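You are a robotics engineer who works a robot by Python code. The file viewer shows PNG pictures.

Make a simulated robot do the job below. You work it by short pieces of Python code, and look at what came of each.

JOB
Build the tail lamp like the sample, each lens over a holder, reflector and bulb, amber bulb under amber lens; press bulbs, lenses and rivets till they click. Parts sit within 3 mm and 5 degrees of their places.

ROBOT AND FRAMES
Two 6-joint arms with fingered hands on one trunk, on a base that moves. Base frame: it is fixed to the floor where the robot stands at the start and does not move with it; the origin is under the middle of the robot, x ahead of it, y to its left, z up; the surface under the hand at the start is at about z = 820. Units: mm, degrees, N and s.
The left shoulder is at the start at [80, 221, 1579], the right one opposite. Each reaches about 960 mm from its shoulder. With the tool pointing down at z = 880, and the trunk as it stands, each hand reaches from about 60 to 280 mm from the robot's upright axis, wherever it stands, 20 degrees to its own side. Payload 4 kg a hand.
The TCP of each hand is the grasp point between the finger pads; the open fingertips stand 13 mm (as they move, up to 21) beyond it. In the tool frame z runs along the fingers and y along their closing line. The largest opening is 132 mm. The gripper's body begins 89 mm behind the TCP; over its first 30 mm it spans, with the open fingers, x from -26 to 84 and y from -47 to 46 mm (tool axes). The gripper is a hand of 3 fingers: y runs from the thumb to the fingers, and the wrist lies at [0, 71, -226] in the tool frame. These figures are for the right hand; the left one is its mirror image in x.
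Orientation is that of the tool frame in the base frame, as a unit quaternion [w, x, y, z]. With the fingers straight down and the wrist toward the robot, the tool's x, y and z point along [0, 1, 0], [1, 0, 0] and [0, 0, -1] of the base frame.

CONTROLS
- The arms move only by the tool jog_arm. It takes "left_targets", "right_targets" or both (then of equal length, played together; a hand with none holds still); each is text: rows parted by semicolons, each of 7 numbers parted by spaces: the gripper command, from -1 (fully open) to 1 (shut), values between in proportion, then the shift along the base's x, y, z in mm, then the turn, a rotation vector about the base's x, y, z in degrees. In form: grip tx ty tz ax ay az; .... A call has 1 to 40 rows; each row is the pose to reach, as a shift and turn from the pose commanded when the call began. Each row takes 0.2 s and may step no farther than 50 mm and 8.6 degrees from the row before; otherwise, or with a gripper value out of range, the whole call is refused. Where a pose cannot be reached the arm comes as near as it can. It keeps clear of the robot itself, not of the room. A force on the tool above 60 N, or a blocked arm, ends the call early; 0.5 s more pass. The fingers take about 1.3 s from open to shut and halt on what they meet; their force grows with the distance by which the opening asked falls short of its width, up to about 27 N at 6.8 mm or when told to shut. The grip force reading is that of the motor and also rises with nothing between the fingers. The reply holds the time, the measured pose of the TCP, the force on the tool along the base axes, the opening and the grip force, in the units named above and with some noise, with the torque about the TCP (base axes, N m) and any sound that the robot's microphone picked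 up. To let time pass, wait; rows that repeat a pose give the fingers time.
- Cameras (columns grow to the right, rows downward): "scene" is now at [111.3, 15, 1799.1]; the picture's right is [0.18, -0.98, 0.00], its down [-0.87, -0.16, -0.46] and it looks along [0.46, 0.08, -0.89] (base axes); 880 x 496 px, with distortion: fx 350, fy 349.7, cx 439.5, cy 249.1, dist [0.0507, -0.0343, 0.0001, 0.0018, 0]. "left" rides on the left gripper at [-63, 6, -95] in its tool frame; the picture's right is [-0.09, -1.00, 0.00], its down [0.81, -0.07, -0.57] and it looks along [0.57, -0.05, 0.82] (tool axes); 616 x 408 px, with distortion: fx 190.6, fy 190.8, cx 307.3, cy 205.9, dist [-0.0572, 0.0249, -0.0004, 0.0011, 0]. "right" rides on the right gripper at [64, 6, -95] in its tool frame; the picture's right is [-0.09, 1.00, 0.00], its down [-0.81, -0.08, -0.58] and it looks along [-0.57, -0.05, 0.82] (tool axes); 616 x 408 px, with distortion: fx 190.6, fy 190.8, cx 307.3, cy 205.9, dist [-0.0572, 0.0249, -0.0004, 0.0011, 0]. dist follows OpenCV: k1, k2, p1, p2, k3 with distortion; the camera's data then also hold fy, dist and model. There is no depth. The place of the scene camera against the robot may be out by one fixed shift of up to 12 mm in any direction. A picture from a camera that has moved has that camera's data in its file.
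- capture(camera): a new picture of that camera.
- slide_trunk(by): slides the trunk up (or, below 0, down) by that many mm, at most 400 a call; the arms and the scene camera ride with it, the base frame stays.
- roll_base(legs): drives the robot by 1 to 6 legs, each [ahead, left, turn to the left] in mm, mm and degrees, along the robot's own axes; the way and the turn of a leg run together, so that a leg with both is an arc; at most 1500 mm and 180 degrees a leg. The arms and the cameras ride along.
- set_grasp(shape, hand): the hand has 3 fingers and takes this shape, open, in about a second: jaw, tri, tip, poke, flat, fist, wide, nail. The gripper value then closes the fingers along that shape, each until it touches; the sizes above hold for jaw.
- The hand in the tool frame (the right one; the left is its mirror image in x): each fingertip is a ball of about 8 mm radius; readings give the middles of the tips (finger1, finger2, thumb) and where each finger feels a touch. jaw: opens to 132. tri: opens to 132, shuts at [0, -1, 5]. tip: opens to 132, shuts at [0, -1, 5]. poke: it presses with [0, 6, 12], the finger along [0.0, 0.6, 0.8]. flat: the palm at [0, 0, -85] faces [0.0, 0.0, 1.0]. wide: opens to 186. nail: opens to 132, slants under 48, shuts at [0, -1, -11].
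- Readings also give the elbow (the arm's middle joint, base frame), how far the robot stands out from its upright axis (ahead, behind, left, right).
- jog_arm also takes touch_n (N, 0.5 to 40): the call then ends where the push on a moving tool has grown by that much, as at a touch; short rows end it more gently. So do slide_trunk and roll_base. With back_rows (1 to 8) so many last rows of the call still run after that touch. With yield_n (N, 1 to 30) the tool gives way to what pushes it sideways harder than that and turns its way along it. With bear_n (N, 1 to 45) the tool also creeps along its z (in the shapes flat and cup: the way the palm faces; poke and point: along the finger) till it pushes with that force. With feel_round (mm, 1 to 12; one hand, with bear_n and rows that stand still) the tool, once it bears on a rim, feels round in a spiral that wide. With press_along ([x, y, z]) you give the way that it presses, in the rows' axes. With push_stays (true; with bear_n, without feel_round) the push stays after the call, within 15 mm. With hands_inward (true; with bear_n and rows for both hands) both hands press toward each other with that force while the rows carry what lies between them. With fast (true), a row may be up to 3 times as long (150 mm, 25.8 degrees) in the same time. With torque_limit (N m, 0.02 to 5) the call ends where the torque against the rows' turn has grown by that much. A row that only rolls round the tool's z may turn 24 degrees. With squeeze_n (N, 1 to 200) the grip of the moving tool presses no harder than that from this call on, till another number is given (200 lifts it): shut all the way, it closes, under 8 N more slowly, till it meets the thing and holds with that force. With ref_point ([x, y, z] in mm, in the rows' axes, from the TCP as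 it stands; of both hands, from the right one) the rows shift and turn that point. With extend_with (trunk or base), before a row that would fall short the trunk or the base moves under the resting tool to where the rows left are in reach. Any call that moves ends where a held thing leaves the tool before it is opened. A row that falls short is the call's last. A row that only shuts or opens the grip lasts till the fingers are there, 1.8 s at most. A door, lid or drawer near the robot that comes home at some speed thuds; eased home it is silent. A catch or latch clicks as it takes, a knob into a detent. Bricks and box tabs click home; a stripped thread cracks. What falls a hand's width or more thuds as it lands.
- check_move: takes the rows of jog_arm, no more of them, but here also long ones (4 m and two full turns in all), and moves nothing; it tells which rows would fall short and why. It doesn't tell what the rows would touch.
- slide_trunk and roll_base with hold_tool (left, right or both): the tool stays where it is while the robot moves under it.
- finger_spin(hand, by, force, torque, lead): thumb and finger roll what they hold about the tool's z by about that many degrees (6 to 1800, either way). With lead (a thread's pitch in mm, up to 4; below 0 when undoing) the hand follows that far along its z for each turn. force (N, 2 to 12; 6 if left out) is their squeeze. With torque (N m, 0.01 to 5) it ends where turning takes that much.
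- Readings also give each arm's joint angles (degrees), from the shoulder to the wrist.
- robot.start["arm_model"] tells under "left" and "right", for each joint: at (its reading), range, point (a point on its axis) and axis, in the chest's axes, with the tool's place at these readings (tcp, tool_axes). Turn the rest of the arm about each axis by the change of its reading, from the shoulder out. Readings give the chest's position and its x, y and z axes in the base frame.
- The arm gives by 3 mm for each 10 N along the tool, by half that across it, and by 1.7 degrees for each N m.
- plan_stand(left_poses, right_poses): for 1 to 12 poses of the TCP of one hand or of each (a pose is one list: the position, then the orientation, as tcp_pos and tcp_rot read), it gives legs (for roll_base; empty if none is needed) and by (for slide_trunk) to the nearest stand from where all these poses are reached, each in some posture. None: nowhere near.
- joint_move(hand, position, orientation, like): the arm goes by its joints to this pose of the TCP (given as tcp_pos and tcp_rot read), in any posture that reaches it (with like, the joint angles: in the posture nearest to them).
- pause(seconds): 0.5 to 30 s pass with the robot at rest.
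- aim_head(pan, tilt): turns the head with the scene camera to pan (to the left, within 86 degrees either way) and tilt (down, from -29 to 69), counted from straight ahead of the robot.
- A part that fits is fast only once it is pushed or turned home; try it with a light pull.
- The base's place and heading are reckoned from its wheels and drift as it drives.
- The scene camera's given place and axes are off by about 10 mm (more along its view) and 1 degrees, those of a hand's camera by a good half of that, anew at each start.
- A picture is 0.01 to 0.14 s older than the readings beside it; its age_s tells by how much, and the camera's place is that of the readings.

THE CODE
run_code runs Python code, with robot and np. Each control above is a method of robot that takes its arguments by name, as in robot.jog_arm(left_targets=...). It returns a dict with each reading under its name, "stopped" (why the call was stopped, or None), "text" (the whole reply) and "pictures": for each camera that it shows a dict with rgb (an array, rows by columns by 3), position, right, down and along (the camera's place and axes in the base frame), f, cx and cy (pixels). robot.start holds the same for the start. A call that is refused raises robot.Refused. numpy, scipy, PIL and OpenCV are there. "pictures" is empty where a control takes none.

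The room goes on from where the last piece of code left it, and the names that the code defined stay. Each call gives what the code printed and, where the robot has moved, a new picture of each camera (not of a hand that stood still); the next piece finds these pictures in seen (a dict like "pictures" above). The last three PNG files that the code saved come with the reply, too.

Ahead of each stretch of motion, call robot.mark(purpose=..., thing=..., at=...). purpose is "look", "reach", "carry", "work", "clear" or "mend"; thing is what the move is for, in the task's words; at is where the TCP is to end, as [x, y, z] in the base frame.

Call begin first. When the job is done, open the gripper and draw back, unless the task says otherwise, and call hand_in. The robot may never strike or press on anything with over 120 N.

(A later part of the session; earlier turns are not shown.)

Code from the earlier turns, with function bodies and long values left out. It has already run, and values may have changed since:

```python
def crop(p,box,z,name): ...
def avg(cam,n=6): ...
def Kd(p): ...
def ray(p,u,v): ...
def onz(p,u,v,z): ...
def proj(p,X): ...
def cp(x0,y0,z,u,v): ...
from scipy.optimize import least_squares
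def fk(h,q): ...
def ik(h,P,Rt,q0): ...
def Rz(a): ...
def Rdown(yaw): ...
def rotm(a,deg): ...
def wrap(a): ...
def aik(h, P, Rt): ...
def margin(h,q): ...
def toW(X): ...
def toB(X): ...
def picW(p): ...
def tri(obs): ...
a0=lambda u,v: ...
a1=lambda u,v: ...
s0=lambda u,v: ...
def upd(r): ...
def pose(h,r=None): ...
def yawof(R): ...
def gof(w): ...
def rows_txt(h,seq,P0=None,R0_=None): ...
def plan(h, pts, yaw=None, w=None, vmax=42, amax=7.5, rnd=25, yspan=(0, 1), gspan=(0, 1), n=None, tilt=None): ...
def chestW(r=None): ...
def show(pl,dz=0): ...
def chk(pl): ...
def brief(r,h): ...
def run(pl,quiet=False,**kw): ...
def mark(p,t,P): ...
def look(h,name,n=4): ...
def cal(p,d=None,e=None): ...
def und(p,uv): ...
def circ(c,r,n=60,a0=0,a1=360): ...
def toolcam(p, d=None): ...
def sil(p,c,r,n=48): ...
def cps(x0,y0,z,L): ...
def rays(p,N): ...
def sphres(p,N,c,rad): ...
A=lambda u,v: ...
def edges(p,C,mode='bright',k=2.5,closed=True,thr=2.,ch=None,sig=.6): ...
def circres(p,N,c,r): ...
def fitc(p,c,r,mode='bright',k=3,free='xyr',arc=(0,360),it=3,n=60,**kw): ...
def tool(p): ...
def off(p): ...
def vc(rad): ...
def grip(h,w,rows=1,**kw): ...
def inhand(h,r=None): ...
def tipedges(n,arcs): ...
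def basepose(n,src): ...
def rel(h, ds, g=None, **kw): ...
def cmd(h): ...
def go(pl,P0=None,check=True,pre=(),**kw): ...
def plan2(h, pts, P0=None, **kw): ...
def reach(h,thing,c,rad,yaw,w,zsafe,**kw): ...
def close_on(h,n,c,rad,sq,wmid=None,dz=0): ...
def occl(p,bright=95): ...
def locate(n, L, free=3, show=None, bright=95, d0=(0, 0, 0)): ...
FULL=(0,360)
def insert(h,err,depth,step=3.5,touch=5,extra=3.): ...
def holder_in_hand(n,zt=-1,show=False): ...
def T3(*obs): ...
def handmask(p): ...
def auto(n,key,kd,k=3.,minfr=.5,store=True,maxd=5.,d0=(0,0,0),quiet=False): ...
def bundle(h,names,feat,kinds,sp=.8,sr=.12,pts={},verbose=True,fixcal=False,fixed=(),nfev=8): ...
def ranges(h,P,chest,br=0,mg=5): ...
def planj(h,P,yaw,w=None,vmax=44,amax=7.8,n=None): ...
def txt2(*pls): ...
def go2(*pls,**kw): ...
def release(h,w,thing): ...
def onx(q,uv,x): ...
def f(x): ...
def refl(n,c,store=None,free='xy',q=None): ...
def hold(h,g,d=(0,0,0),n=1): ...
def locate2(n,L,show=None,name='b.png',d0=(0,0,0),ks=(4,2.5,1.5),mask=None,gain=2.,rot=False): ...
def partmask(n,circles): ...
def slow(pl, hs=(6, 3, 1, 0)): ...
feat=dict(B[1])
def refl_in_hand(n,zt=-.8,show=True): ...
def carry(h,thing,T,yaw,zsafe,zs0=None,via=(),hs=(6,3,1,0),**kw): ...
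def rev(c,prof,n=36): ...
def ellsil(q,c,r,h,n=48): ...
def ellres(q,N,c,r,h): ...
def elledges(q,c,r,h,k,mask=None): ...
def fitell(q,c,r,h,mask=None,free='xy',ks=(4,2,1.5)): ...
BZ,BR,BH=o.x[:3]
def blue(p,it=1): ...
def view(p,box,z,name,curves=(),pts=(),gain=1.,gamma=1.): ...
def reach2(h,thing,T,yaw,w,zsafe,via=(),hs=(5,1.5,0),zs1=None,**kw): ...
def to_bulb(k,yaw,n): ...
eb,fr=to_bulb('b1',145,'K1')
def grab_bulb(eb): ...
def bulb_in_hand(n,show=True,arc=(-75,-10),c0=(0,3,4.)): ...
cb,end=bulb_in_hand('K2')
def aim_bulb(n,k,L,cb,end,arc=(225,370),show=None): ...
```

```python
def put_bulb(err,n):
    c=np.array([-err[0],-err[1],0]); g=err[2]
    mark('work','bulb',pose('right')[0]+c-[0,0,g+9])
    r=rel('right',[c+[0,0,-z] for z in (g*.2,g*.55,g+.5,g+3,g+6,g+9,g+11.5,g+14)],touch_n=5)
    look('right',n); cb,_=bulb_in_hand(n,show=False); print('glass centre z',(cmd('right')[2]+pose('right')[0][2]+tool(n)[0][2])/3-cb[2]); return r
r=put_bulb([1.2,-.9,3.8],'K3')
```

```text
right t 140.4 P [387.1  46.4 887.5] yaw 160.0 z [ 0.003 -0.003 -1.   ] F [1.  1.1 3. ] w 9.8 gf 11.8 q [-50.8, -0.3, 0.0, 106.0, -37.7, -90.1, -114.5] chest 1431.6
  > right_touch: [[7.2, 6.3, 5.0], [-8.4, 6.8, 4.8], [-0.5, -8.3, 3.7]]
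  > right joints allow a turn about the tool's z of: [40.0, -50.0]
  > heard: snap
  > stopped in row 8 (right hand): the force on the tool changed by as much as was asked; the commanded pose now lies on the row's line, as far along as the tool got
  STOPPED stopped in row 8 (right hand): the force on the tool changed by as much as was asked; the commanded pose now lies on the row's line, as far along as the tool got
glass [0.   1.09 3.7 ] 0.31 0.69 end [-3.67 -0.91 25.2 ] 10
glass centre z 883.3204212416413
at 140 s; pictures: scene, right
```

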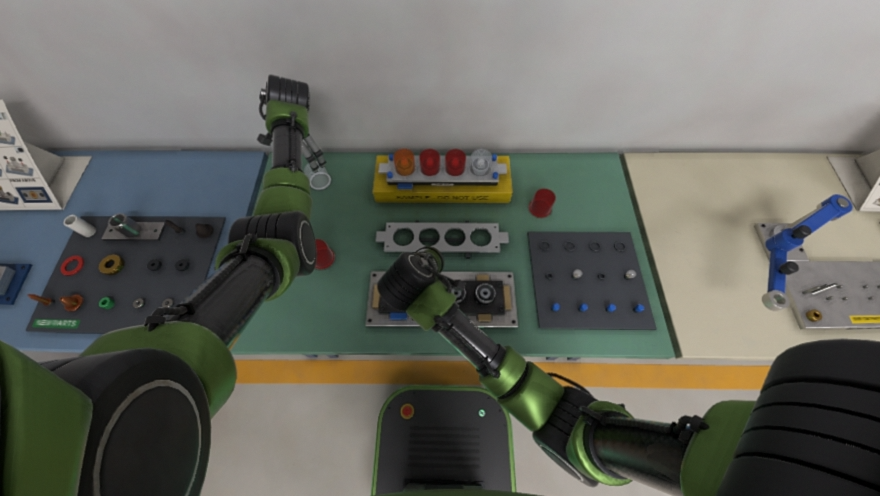

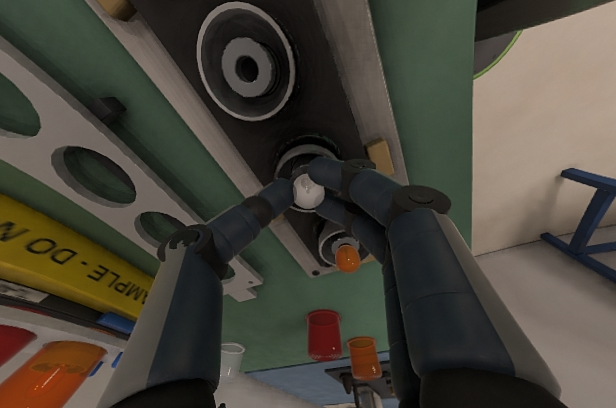

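```python
release('right',34,'bulb')
eb,fr=to_bulb('b2',135,'L1r')
if fr>.8 and np.linalg.norm(eb-[0,3.4,4.5])<4:
    grab_bulb(eb)
    r=carry('right','bulb',np.r_[feat['s3']-[1.2,.3],899.5]-Rdown(152)@[0,2.5,0],152,915,zs0=905)
    look('right','L2'); cb,end=bulb_in_hand('L2')
    err=aim_bulb('L2','s3',[('s4','hs'),('s4','fs'),('o2','bo')],cb,end,arc=(215,360))
```

```text
right t 141.8 P [386.5  47.  885.9] yaw 160.0 z [ 0.003 -0.003 -1.   ] F [-0.  -0.5  0.1] w 34.3 gf 0.0 q [-50.8, -0.4, 0.0, 105.9, -37.7, -90.1, -114.4] chest 1431.7
  > left_mean force: [0.14, 0.11, -0.12]
  > right_mean force: [0.21, 0.36, 0.92]
  > right joints allow a turn about the tool's z of: [40.0, -50.0]
right t 145.4 P [ 452.9 -320.2  856.2] yaw 135.4 z [-0.004 -0.003 -1.   ] F [ 0.3 -0.1 -1. ] w 36.0 gf 0.1 q [9.0, -8.7, 0.0, 109.5, -23.9, -68.3, -141.8] chest 1432.8
  > right joints allow a turn about the tool's z of: [70.0, -20.0]
[ 451.1 -318.1  851.6] 0.26 1.0 in tool [-0.16  3.6   4.91] [-0.01  3.62  4.63] cam-cmd [ 0.2 -1.9  0. ]
right t 147.4 P [ 452.2 -319.   856.7] yaw 135.4 z [-0.004 -0.001 -1.   ] F [0.3 0.4 1. ] w 11.2 gf 12.6 q [8.8, -8.8, 0.0, 109.5, -24.0, -68.4, -141.6] chest 1432.8
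  > left_mean force: [-0.19, -0.18, 0.1]
  > right_mean force: [-0.04, -0.09, 0.11]
  > right_touch: [[7.2, 9.3, 5.4], [-7.4, 10.3, 5.0], [-0.5, -5.9, 3.0]]
  > right joints allow a turn about the tool's z of: [70.0, -20.0]
right t 150.8 P [385.6 -21.9 899. ] yaw 151.8 z [ 0.007  0.005 -1.   ] F [-0.3  0.6 -0.1] w 11.2 gf 12.0 q [-43.7, -6.4, 0.0, 114.3, -37.8, -92.3, -114.8] chest 1432.1
  > right_touch: [[6.8, 9.3, 5.5], [-7.3, 10.1, 5.2], [-0.9, -5.8, 2.8]]
  > right joints allow a turn about the tool's z of: [30.0, -50.0]
glass [0.   3.11 4.17] 0.3 0.67 end [-0.49  2.25 25.67] 24
shift [ 1.   -0.94 -0.78] n 99 in 0.87
   s4hs [-0.1  0.1] 48   s4fs [ 0.7 -0.7] 26   o2bo [ 0.  -0.2] 24
holder off centre [-0.44  0.8 ] 27 err [-0.94 -0.37  2.94] true-cmd [-0.66  0.11  0.45]
at 151 s; pictures: scene, right, a.png, c.png
```

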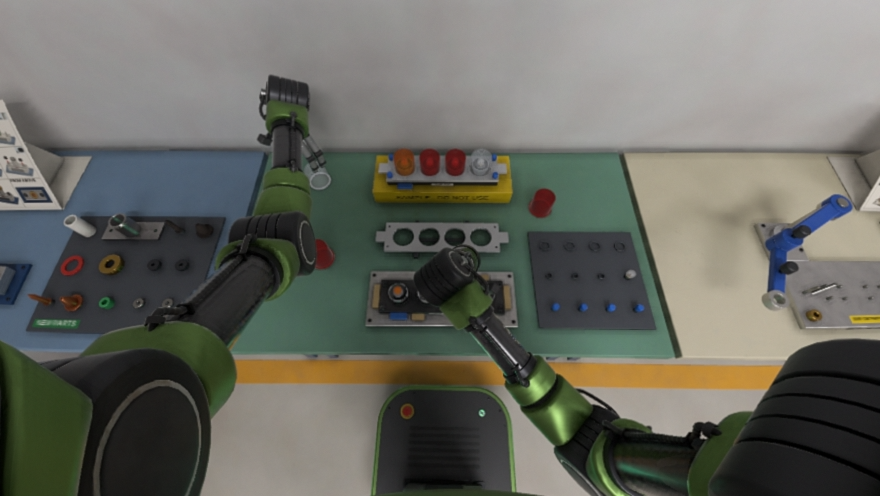

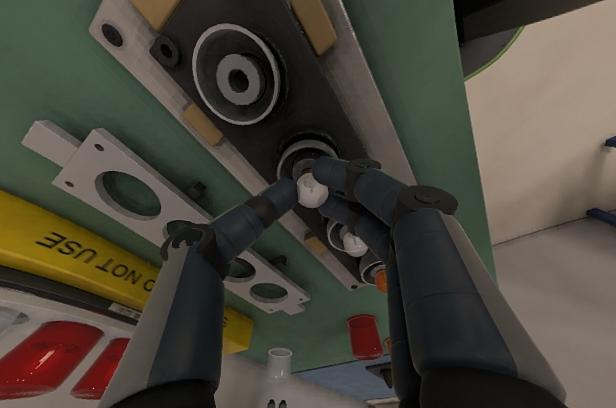

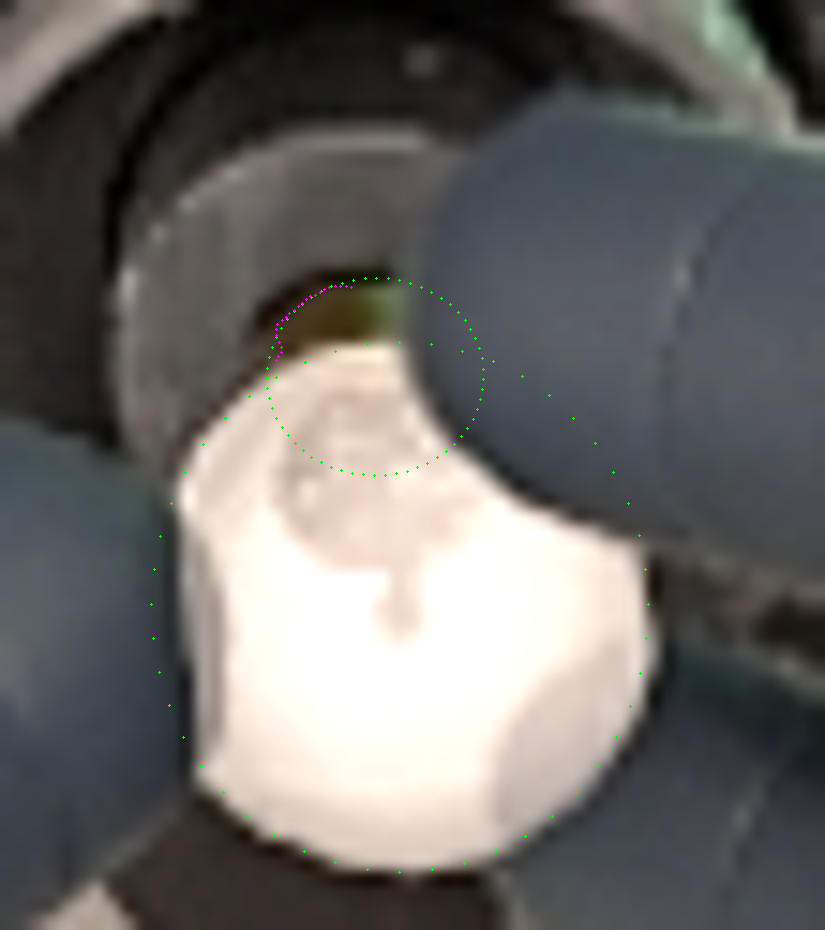

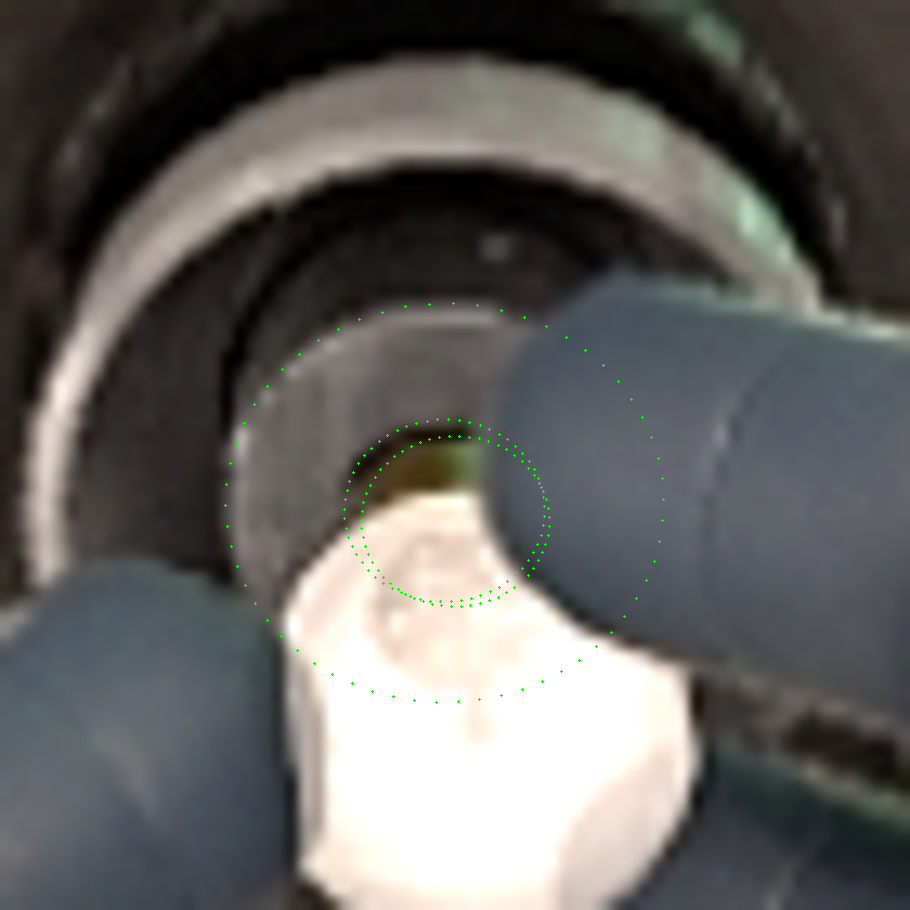

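```python
r=put_bulb([-.5,-.5,3.0],'L3')
```

```text
right t 153.1 P [387.5 -21.1 886.5] yaw 151.9 z [ 0.007  0.005 -1.   ] F [-0.3  1.   1.7] w 11.6 gf 11.9 q [-43.5, -6.6, 0.0, 112.5, -37.7, -90.6, -113.7] chest 1432.0
  > right_touch: [[7.3, 9.8, 5.3], [-7.6, 10.3, 4.7], [-1.2, -6.2, 2.4]]
  > right joints allow a turn about the tool's z of: [40.0, -50.0]
  > heard: snap
  > stopped in row 8 (right hand): the force on the tool changed by as much as was asked; the commanded pose now lies on the row's line, as far along as the tool got
  STOPPED stopped in row 8 (right hand): the force on the tool changed by as much as was asked; the commanded pose now lies on the row's line, as far along as the tool got
glass [0.   2.96 3.9 ] 0.27 0.65 end [-0.4   2.66 25.4 ] 3
glass centre z 883.0205359551957
at 153 s; pictures: scene, right
```

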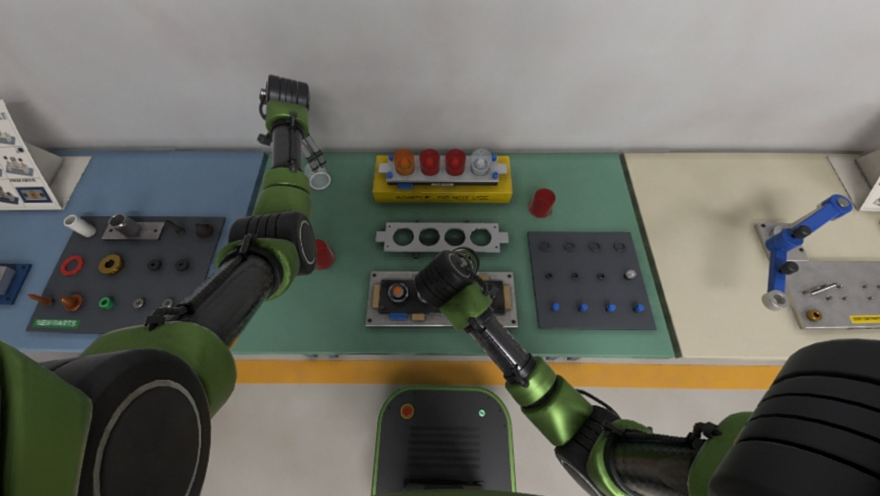

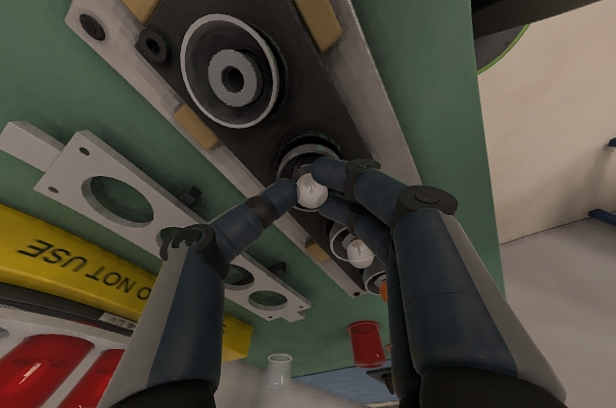

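```python
release('right',34,'bulb')
eb,fr=to_bulb('b4',120,'M1')
if fr>.8 and np.linalg.norm(eb-[0,3.4,4.5])<4:
    grab_bulb(eb)
    r=carry('right','bulb',np.r_[feat['s4']-[.8,.2],899.5]-Rdown(145)@[0,2.5,0],145,912,zs0=905)
    look('right','M2'); cb,end=bulb_in_hand('M2')
    err=aim_bulb('M2','s4',[('o1','bo'),('o2','bo'),('s4','so',(170,310))],cb,end,arc=(205,355),show=(220,60,400,260))
```

```text
right t 154.3 P [387.3 -21.3 886.2] yaw 151.9 z [ 0.007  0.005 -1.   ] F [-0.1 -0.3  0.1] w 32.8 gf 0.1 q [-43.5, -6.6, 0.0, 112.5, -37.8, -90.5, -113.7] chest 1432.1
  > left_mean force: [-0.01, 0.06, -0.07]
  > right_mean force: [-0.11, 0.34, 0.72]
  > right joints allow a turn about the tool's z of: [40.0, -50.0]
right t 159.0 P [ 453.5 -448.3  855.5] yaw 120.3 z [-0.006 -0.    -1.   ] F [-0.6  0.4 -0.8] w 34.5 gf 0.0 q [26.4, -1.1, 0.0, 101.8, -22.8, -67.4, -143.9] chest 1432.9
  > right joints allow a turn about the tool's z of: [80.0, -20.0]
[ 450.9 -446.1  851.6] 0.25 1.0 in tool [1.21 2.56 3.29] [0.43 2.51 4.84] cam-cmd [ 0.5 -0.1 -1.9]
right t 160.9 P [ 451.4 -448.   856.6] yaw 120.3 z [-0.006 -0.    -1.   ] F [-0.1  0.  -0.1] w 13.9 gf 4.9 q [26.6, -1.2, 0.0, 101.8, -22.6, -67.4, -144.1] chest 1432.9
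  > left_mean force: [0.07, 0.06, 0.01]
  > right_mean force: [0.03, 0.08, -0.1]
  > right_touch: [[6.2, 6.6, 5.4], -, [0.4, -8.8, 3.2]]
  > right joints allow a turn about the tool's z of: [80.0, -20.0]
right t 164.3 P [390.1 -89.4 899.2] yaw 144.7 z [ 0.005  0.006 -1.   ] F [ 0.7  0.8 -0.1] w 11.6 gf 11.6 q [-34.4, -11.3, 0.0, 119.0, -37.1, -91.0, -116.3] chest 1432.8
  > right_touch: [[7.4, 6.9, 4.3], [-8.2, 9.6, 5.1], [0.0, -8.3, 3.4]]
  > right joints allow a turn about the tool's z of: [30.0, -50.0]
glass [0.   1.96 2.99] 0.28 0.65 end [-1.01  2.22 24.49] 24
shift [-0.44 -1.07  0.26] n 89 in 0.91
   o1bo [0.2 0. ] 24   o2bo [0.1 0.2] 24   s4so [-0.2 -0.4] 40
holder off centre [0.19 0.47] 27 err [1.54 0.92 3.37] true-cmd [2.46 0.96 0.05]
at 164 s; pictures: scene, right, a.png, b.png, c.png
```

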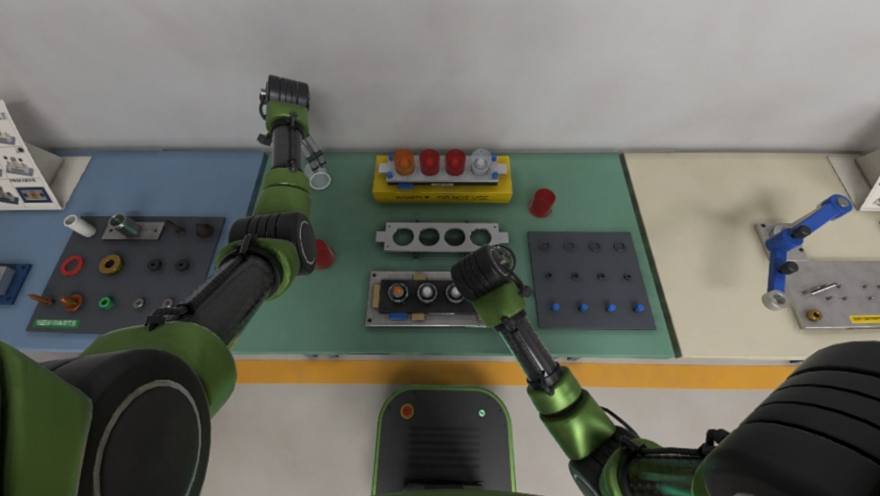

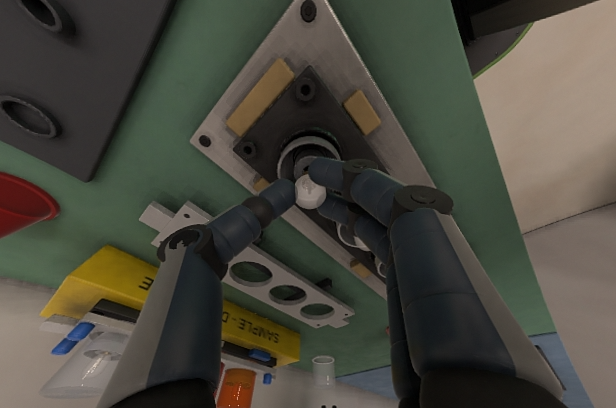

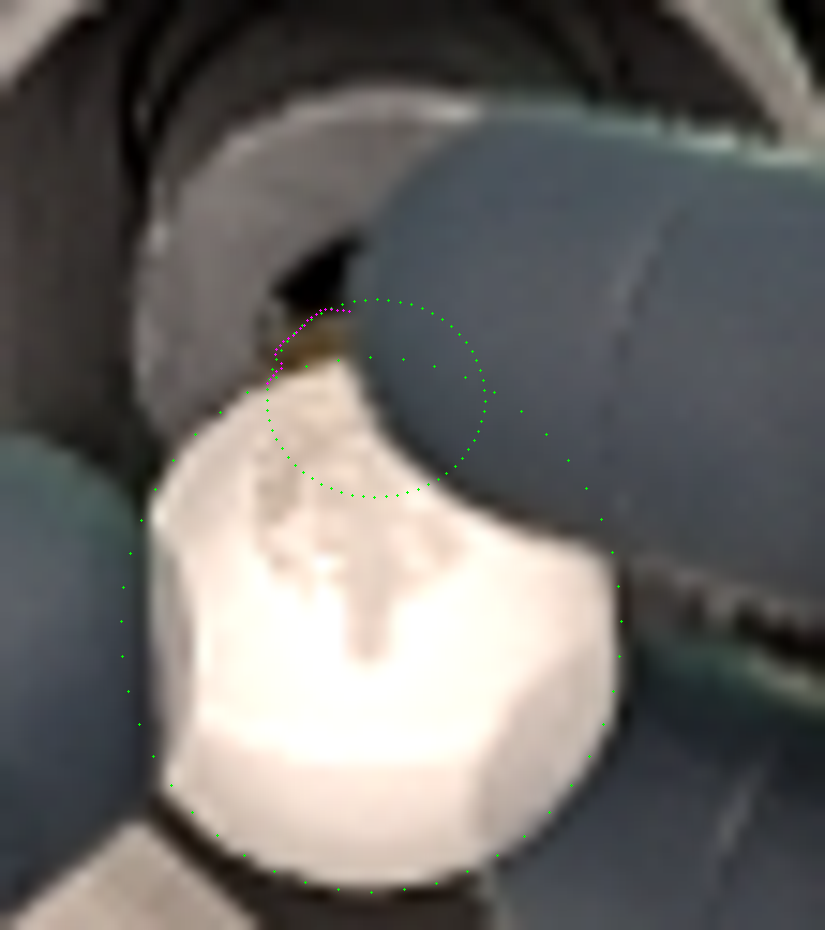

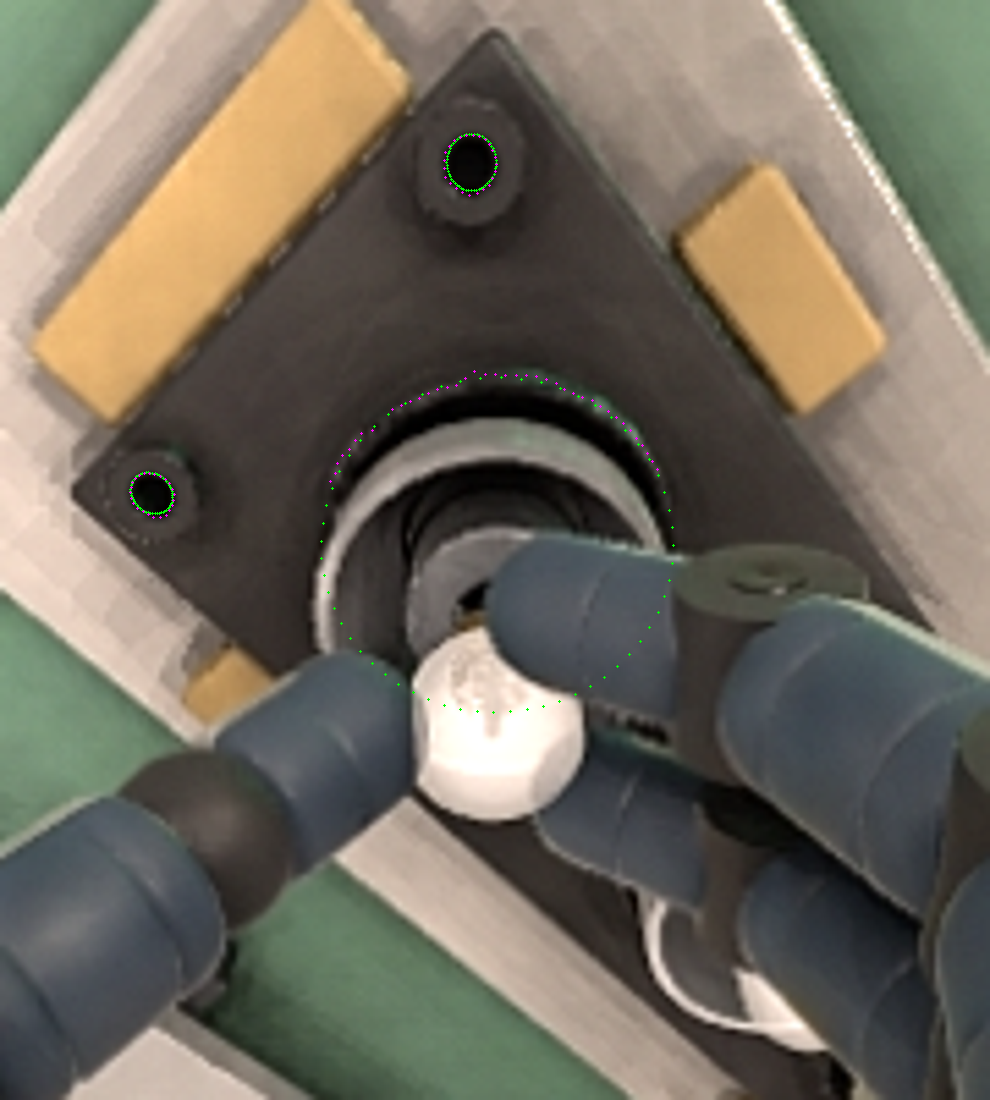

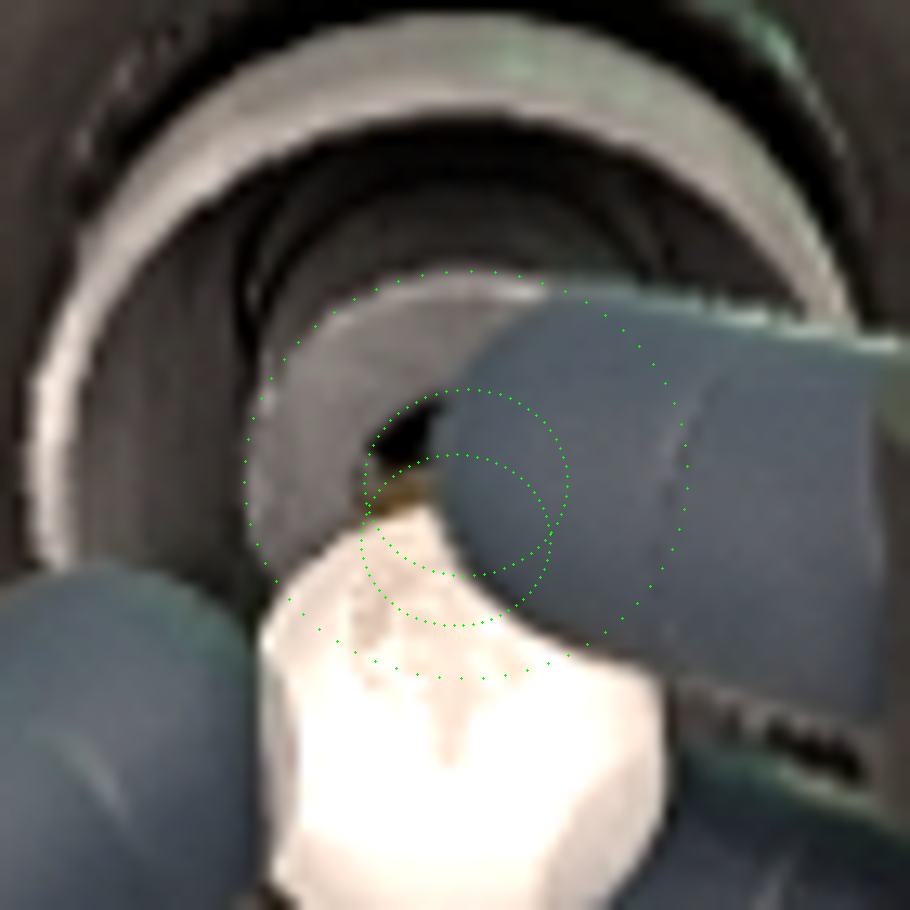

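```python
r=put_bulb([1.45,.65,3.4],'M3')
view(cal('J1l'),(255,110,355,215),9,'a.png',gain=1.6)
view(cal('E1r'),(430,80,616,220),6,'b.png',gain=1.8)
view(cal('I2r'),(320,295,405,385),10,'c.png',gain=1.8)
```

```text
right t 166.6 P [387.  -90.1 887.1] yaw 144.7 z [ 0.003  0.005 -1.   ] F [-0.4 -0.1  1.7] w 11.9 gf 12.0 q [-34.5, -11.9, 0.0, 117.4, -37.2, -89.3, -114.9] chest 1432.7
  > right_touch: [[6.9, 6.6, 4.5], [-8.0, 9.0, 4.6], [0.3, -8.4, 2.6]]
  > right joints allow a turn about the tool's z of: [40.0, -50.0]
  > heard: snap
  > stopped in row 8 (right hand): the force on the tool changed by as much as was asked; the commanded pose now lies on the row's line, as far along as the tool got
  STOPPED stopped in row 8 (right hand): the force on the tool changed by as much as was asked; the commanded pose now lies on the row's line, as far along as the tool got
glass [0.   1.91 2.43] 0.34 0.6 end [-0.4   1.61 23.93] 2
glass centre z 884.3703482975963
at 167 s; pictures: scene, right, a.png, b.png, c.png
```

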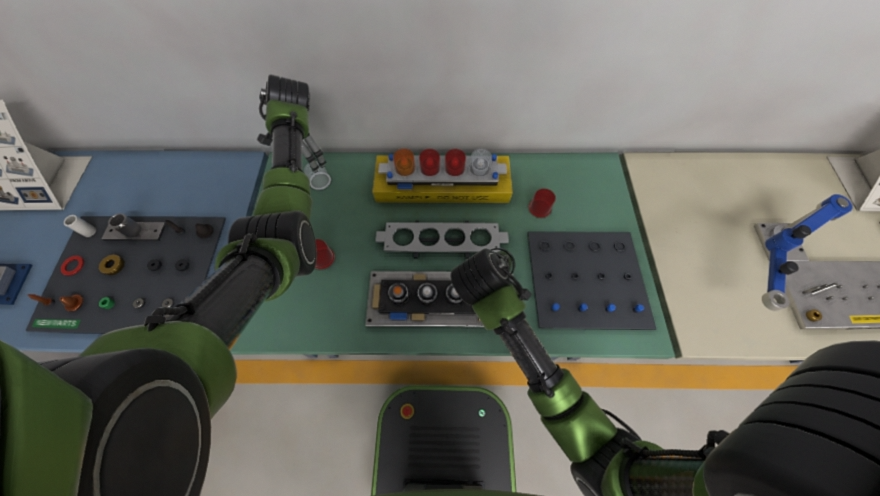

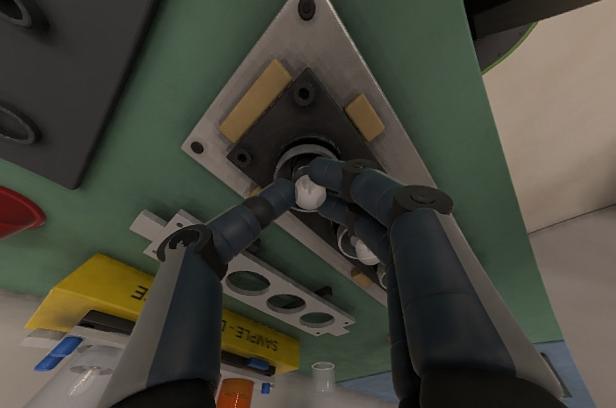

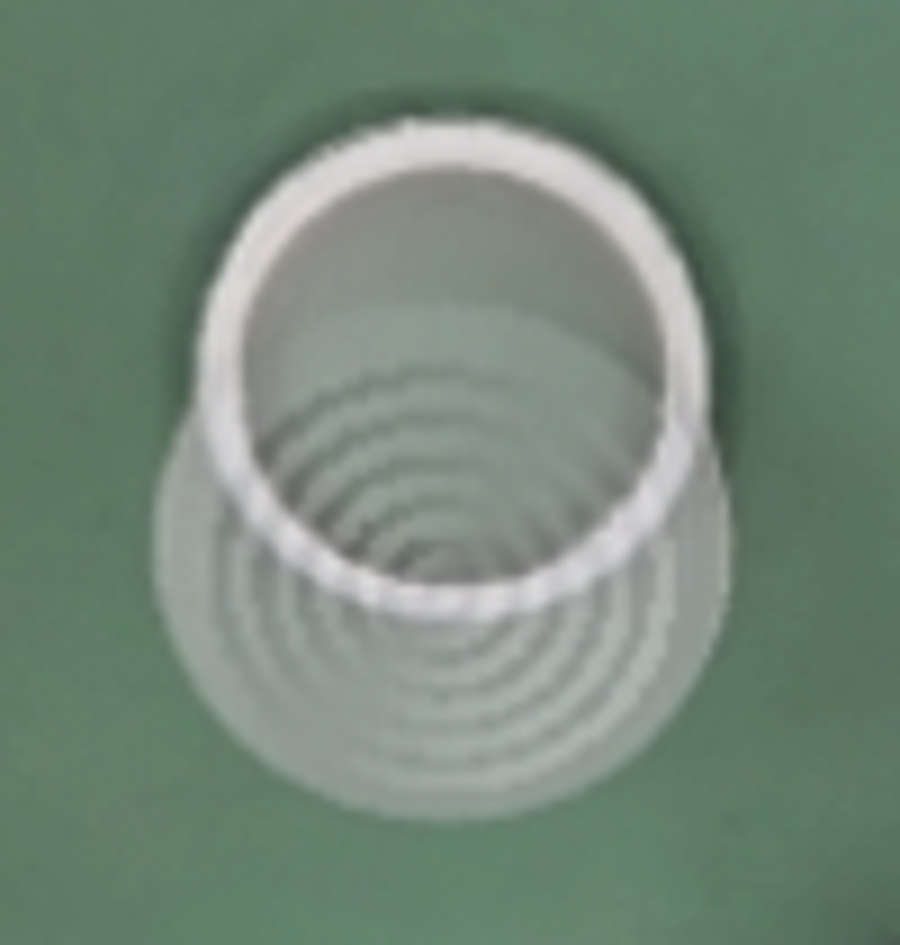

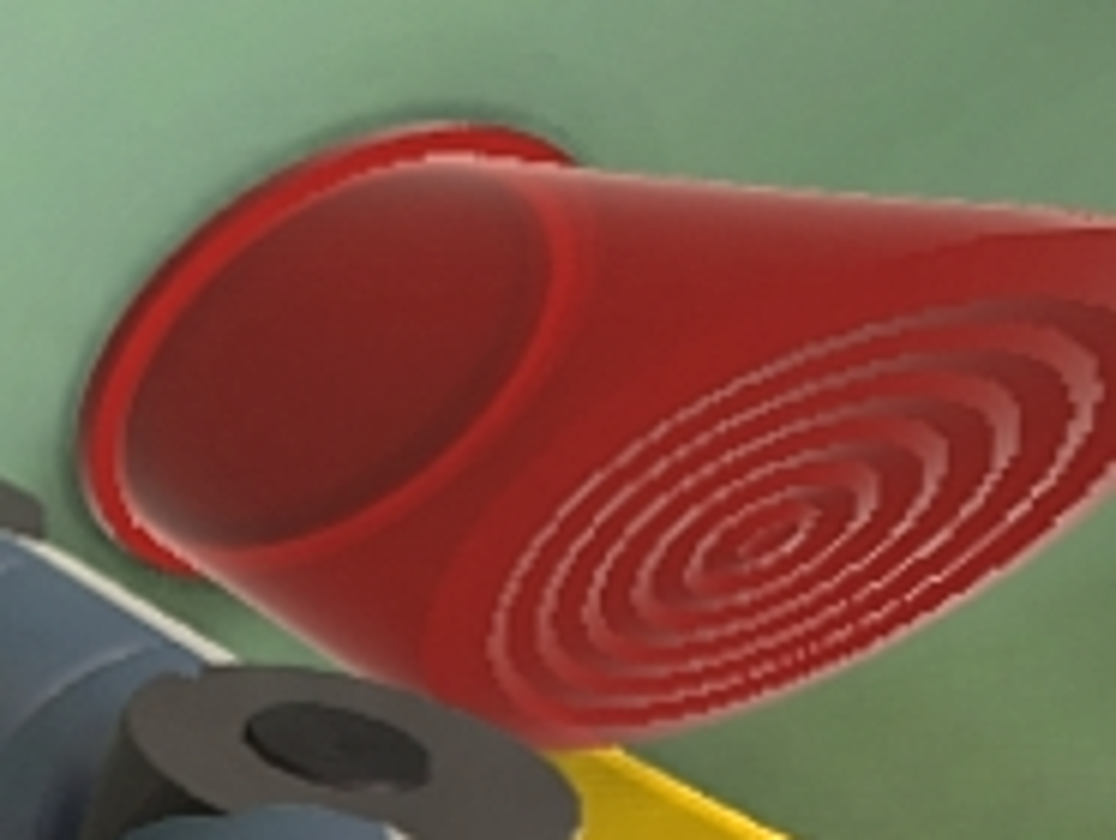

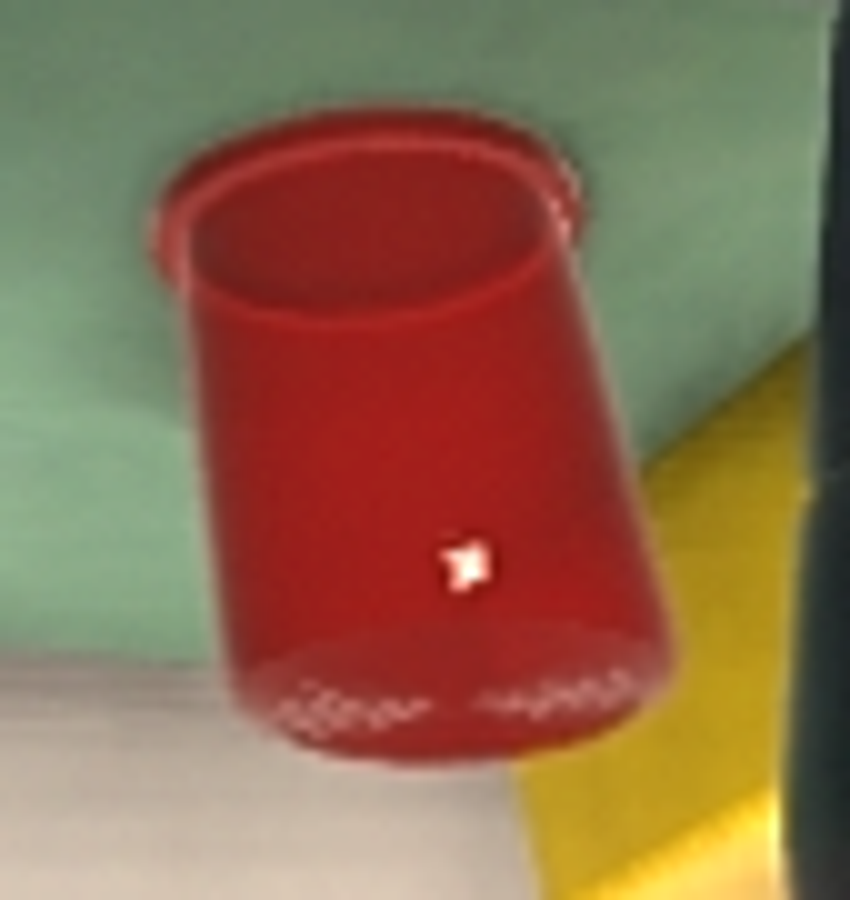

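```python
def lens_obs(n,c,arcs,ch,k=3):
    q=cal(n); out={}
    for nm,(z,rr,mode,arc) in arcs.items():
        c1,r1,uv,e,fr=fitc(q,[c[0],c[1],z],rr,mode,k=k,ch=ch,arc=arc,free='xyr' if arc==FULL else 'xy'); print(n,nm,c1.round(1),round(r1,2),e,fr); out[nm]=(c1,r1,uv)
    return out
q=cal('J1l'); c0=onz(q,*cp(255,110,9,453,372),822); print(c0,onz(q,*cp(255,110,9,443,570),877))
o=lens_obs('J1l',c0,{'out':(822,30,'bright',FULL),'in':(822,25.5,'dark',FULL)},[1,0,0])
c1=o['in'][0]
ct=fitc(q,[*c1[:2],875],26.5,'bright',k=3,ch=[1,0,0],arc=(-150,60),free='zr'); print(ct[0],ct[1],ct[3:])
for n in ['R1','I2r','E1r','B1','G1r']:
    q=cal(n); c=fitc(q,[657.7,-255,823],25.5,'dark',k=3,ch=[1,0,0]); print(n,c[0].round(1),round(c[1],2),c[3:])
print('top centre',T3(('E1r',cp(430,80,6,768,542)),('R1',cp(290,50,6,345,318)),('I2r',cp(320,295,10,458,698))))
q=cal('I2r'); view(q,(320,295,405,385),10,'c.png',[circ([657.9,-255,822],30),circ([657.9,-255,825],30),circ([657.9,-255,877],26)],gain=1.8)
```

```text
[739.18888985 376.94976201 822.        ] [738.97825508 377.52385112 877.        ]
J1l out [740.9 375.4 822. ] 31.21 0.2 0.98
J1l in [740.9 375.3 822. ] 26.32 0.18 1.0
[740.91192707 375.34823985 873.69256771] 27.98783584328846 (0.22, np.float64(1.0))
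R1 [ 657.9 -254.7  823. ] 26.08 (0.21, np.float64(0.97))
I2r [ 663.6 -253.1  823. ] 26.21 (0.12, np.float64(1.0))
E1r [ 656.9 -252.6  823. ] 26.59 (0.16, np.float64(1.0))
B1 [ 662.6 -253.8  823. ] 26.27 (0.16, np.float64(1.0))
G1r [ 661.2 -254.7  823. ] 25.68 (0.14, np.float64(1.0))
top centre (array([ 657.5, -255.2,  880.5]), [0.7, 0.3, 0.8])
at 167 s; pictures: c.png
```

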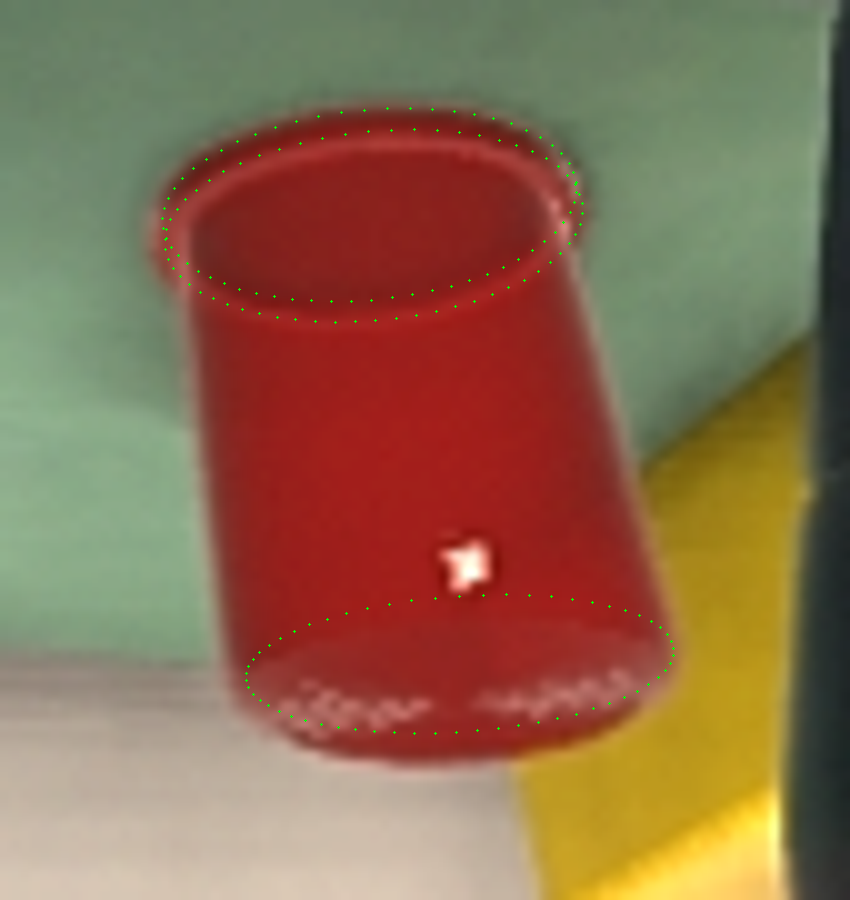

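```python
release('right',34,'bulb')
feat['l0']=np.array([657.7,-254.5])
P0=cmd('right'); T=np.r_[feat['l0'],865]-Rdown(135)@[0,.8,0]
pR=slow(plan2('right',[P0+[0,0,45],[T[0],T[1],915],T+[0,0,9]],P0=P0,yaw=135,w=76,yspan=(.1,.85),gspan=(.1,.7)),(5,1.5,0))
P0=cmd('left'); P,R=tool('J1l'); d=np.array([740.9,375.3,865])-R@[0,.8,0]-P; print(d)
pL=plan2('left',[P0+d*[1,1,.35],P0+d],P0=P0,n=len(pR['seq']),rnd=10)
mark('reach','lens',T); r=go2(pR,pL)
def lens_on_table(n,c):
    q=cal(n); P,R=tool(n); m=blue(q,2); c=np.r_[c,822.]
    for k in (5,2.5,1.5):
        uv=edges(q,circ(c,26.2),'dark',k,ch=[1,0,0]); uv=uv[~m[np.round(uv[:,1]).astype(int),np.round(uv[:,0]).astype(int)]]; N=und(q,uv)
        o=least_squares(lambda x:circres(q,N,[*x,822],26.2),c[:2],loss='cauchy',f_scale=.4); c[:2]=o.x
    e=R.T@(c-P); print(n,c.round(1),np.mean(np.abs(o.fun)<.7).round(2),len(uv),'in tool',e.round(2))
    view(q,(230,110,390,270),6,n+'.png',[circ(c,26.2),circ(c,31),circ(c+[0,0,57],27.6)],[uv],gain=1.6); return e
look('right','N1r'); look('left','N1'); er=lens_on_table('N1r',feat['l0']); el=lens_on_table('N1',[740.9,375.3])
```

```text
right t 167.9 P [386.9 -90.  886.6] yaw 144.7 z [ 0.005  0.006 -1.   ] F [0.3 0.8 0. ] w 33.0 gf 0.1 q [-34.6, -11.9, 0.0, 117.3, -37.2, -89.3, -114.8] chest 1432.8
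  > left_mean force: [0.02, 0.15, -0.21]
  > right_mean force: [0.04, 0.01, 0.81]
  > right joints allow a turn about the tool's z of: [40.0, -50.0]
[  3.43444123  -2.65193606 -64.80291904]
right t 171.6 P [ 658.  -253.4  864.5] yaw 134.8 z [-0.004 -0.003 -1.   ] F [-0.8 -0.3  0.3] w 77.9 gf 0.1 q [-1.7, 23.1, 0.0, 71.6, -30.6, -68.0, -128.3] chest 1431.9
  > left joints allow a turn about the tool's z of: [20.0, -10.0]
  > right joints allow a turn about the tool's z of: [90.0, -30.0]
left t 171.6 P [742.2 373.4 866.2] yaw -134.9 z [ 0.002 -0.001 -1.   ] F [ 0.1 -0.5  0.9] w 75.9 gf 0.1 q [9.5, 44.0, 0.0, 36.2, -29.2, -49.5, -131.2] chest 1431.9
  > left joints allow a turn about the tool's z of: [20.0, -10.0]
  > right joints allow a turn about the tool's z of: [90.0, -30.0]
N1r [ 658.5 -254.3  822. ] 0.49 57 in tool [ 0.64 -0.27 43.25]
N1 [741.6 376.4 822. ] 0.68 60 in tool [-2.18  0.05 44.24]
at 172 s; pictures: scene, right, left, N1r.png, N1.png
```

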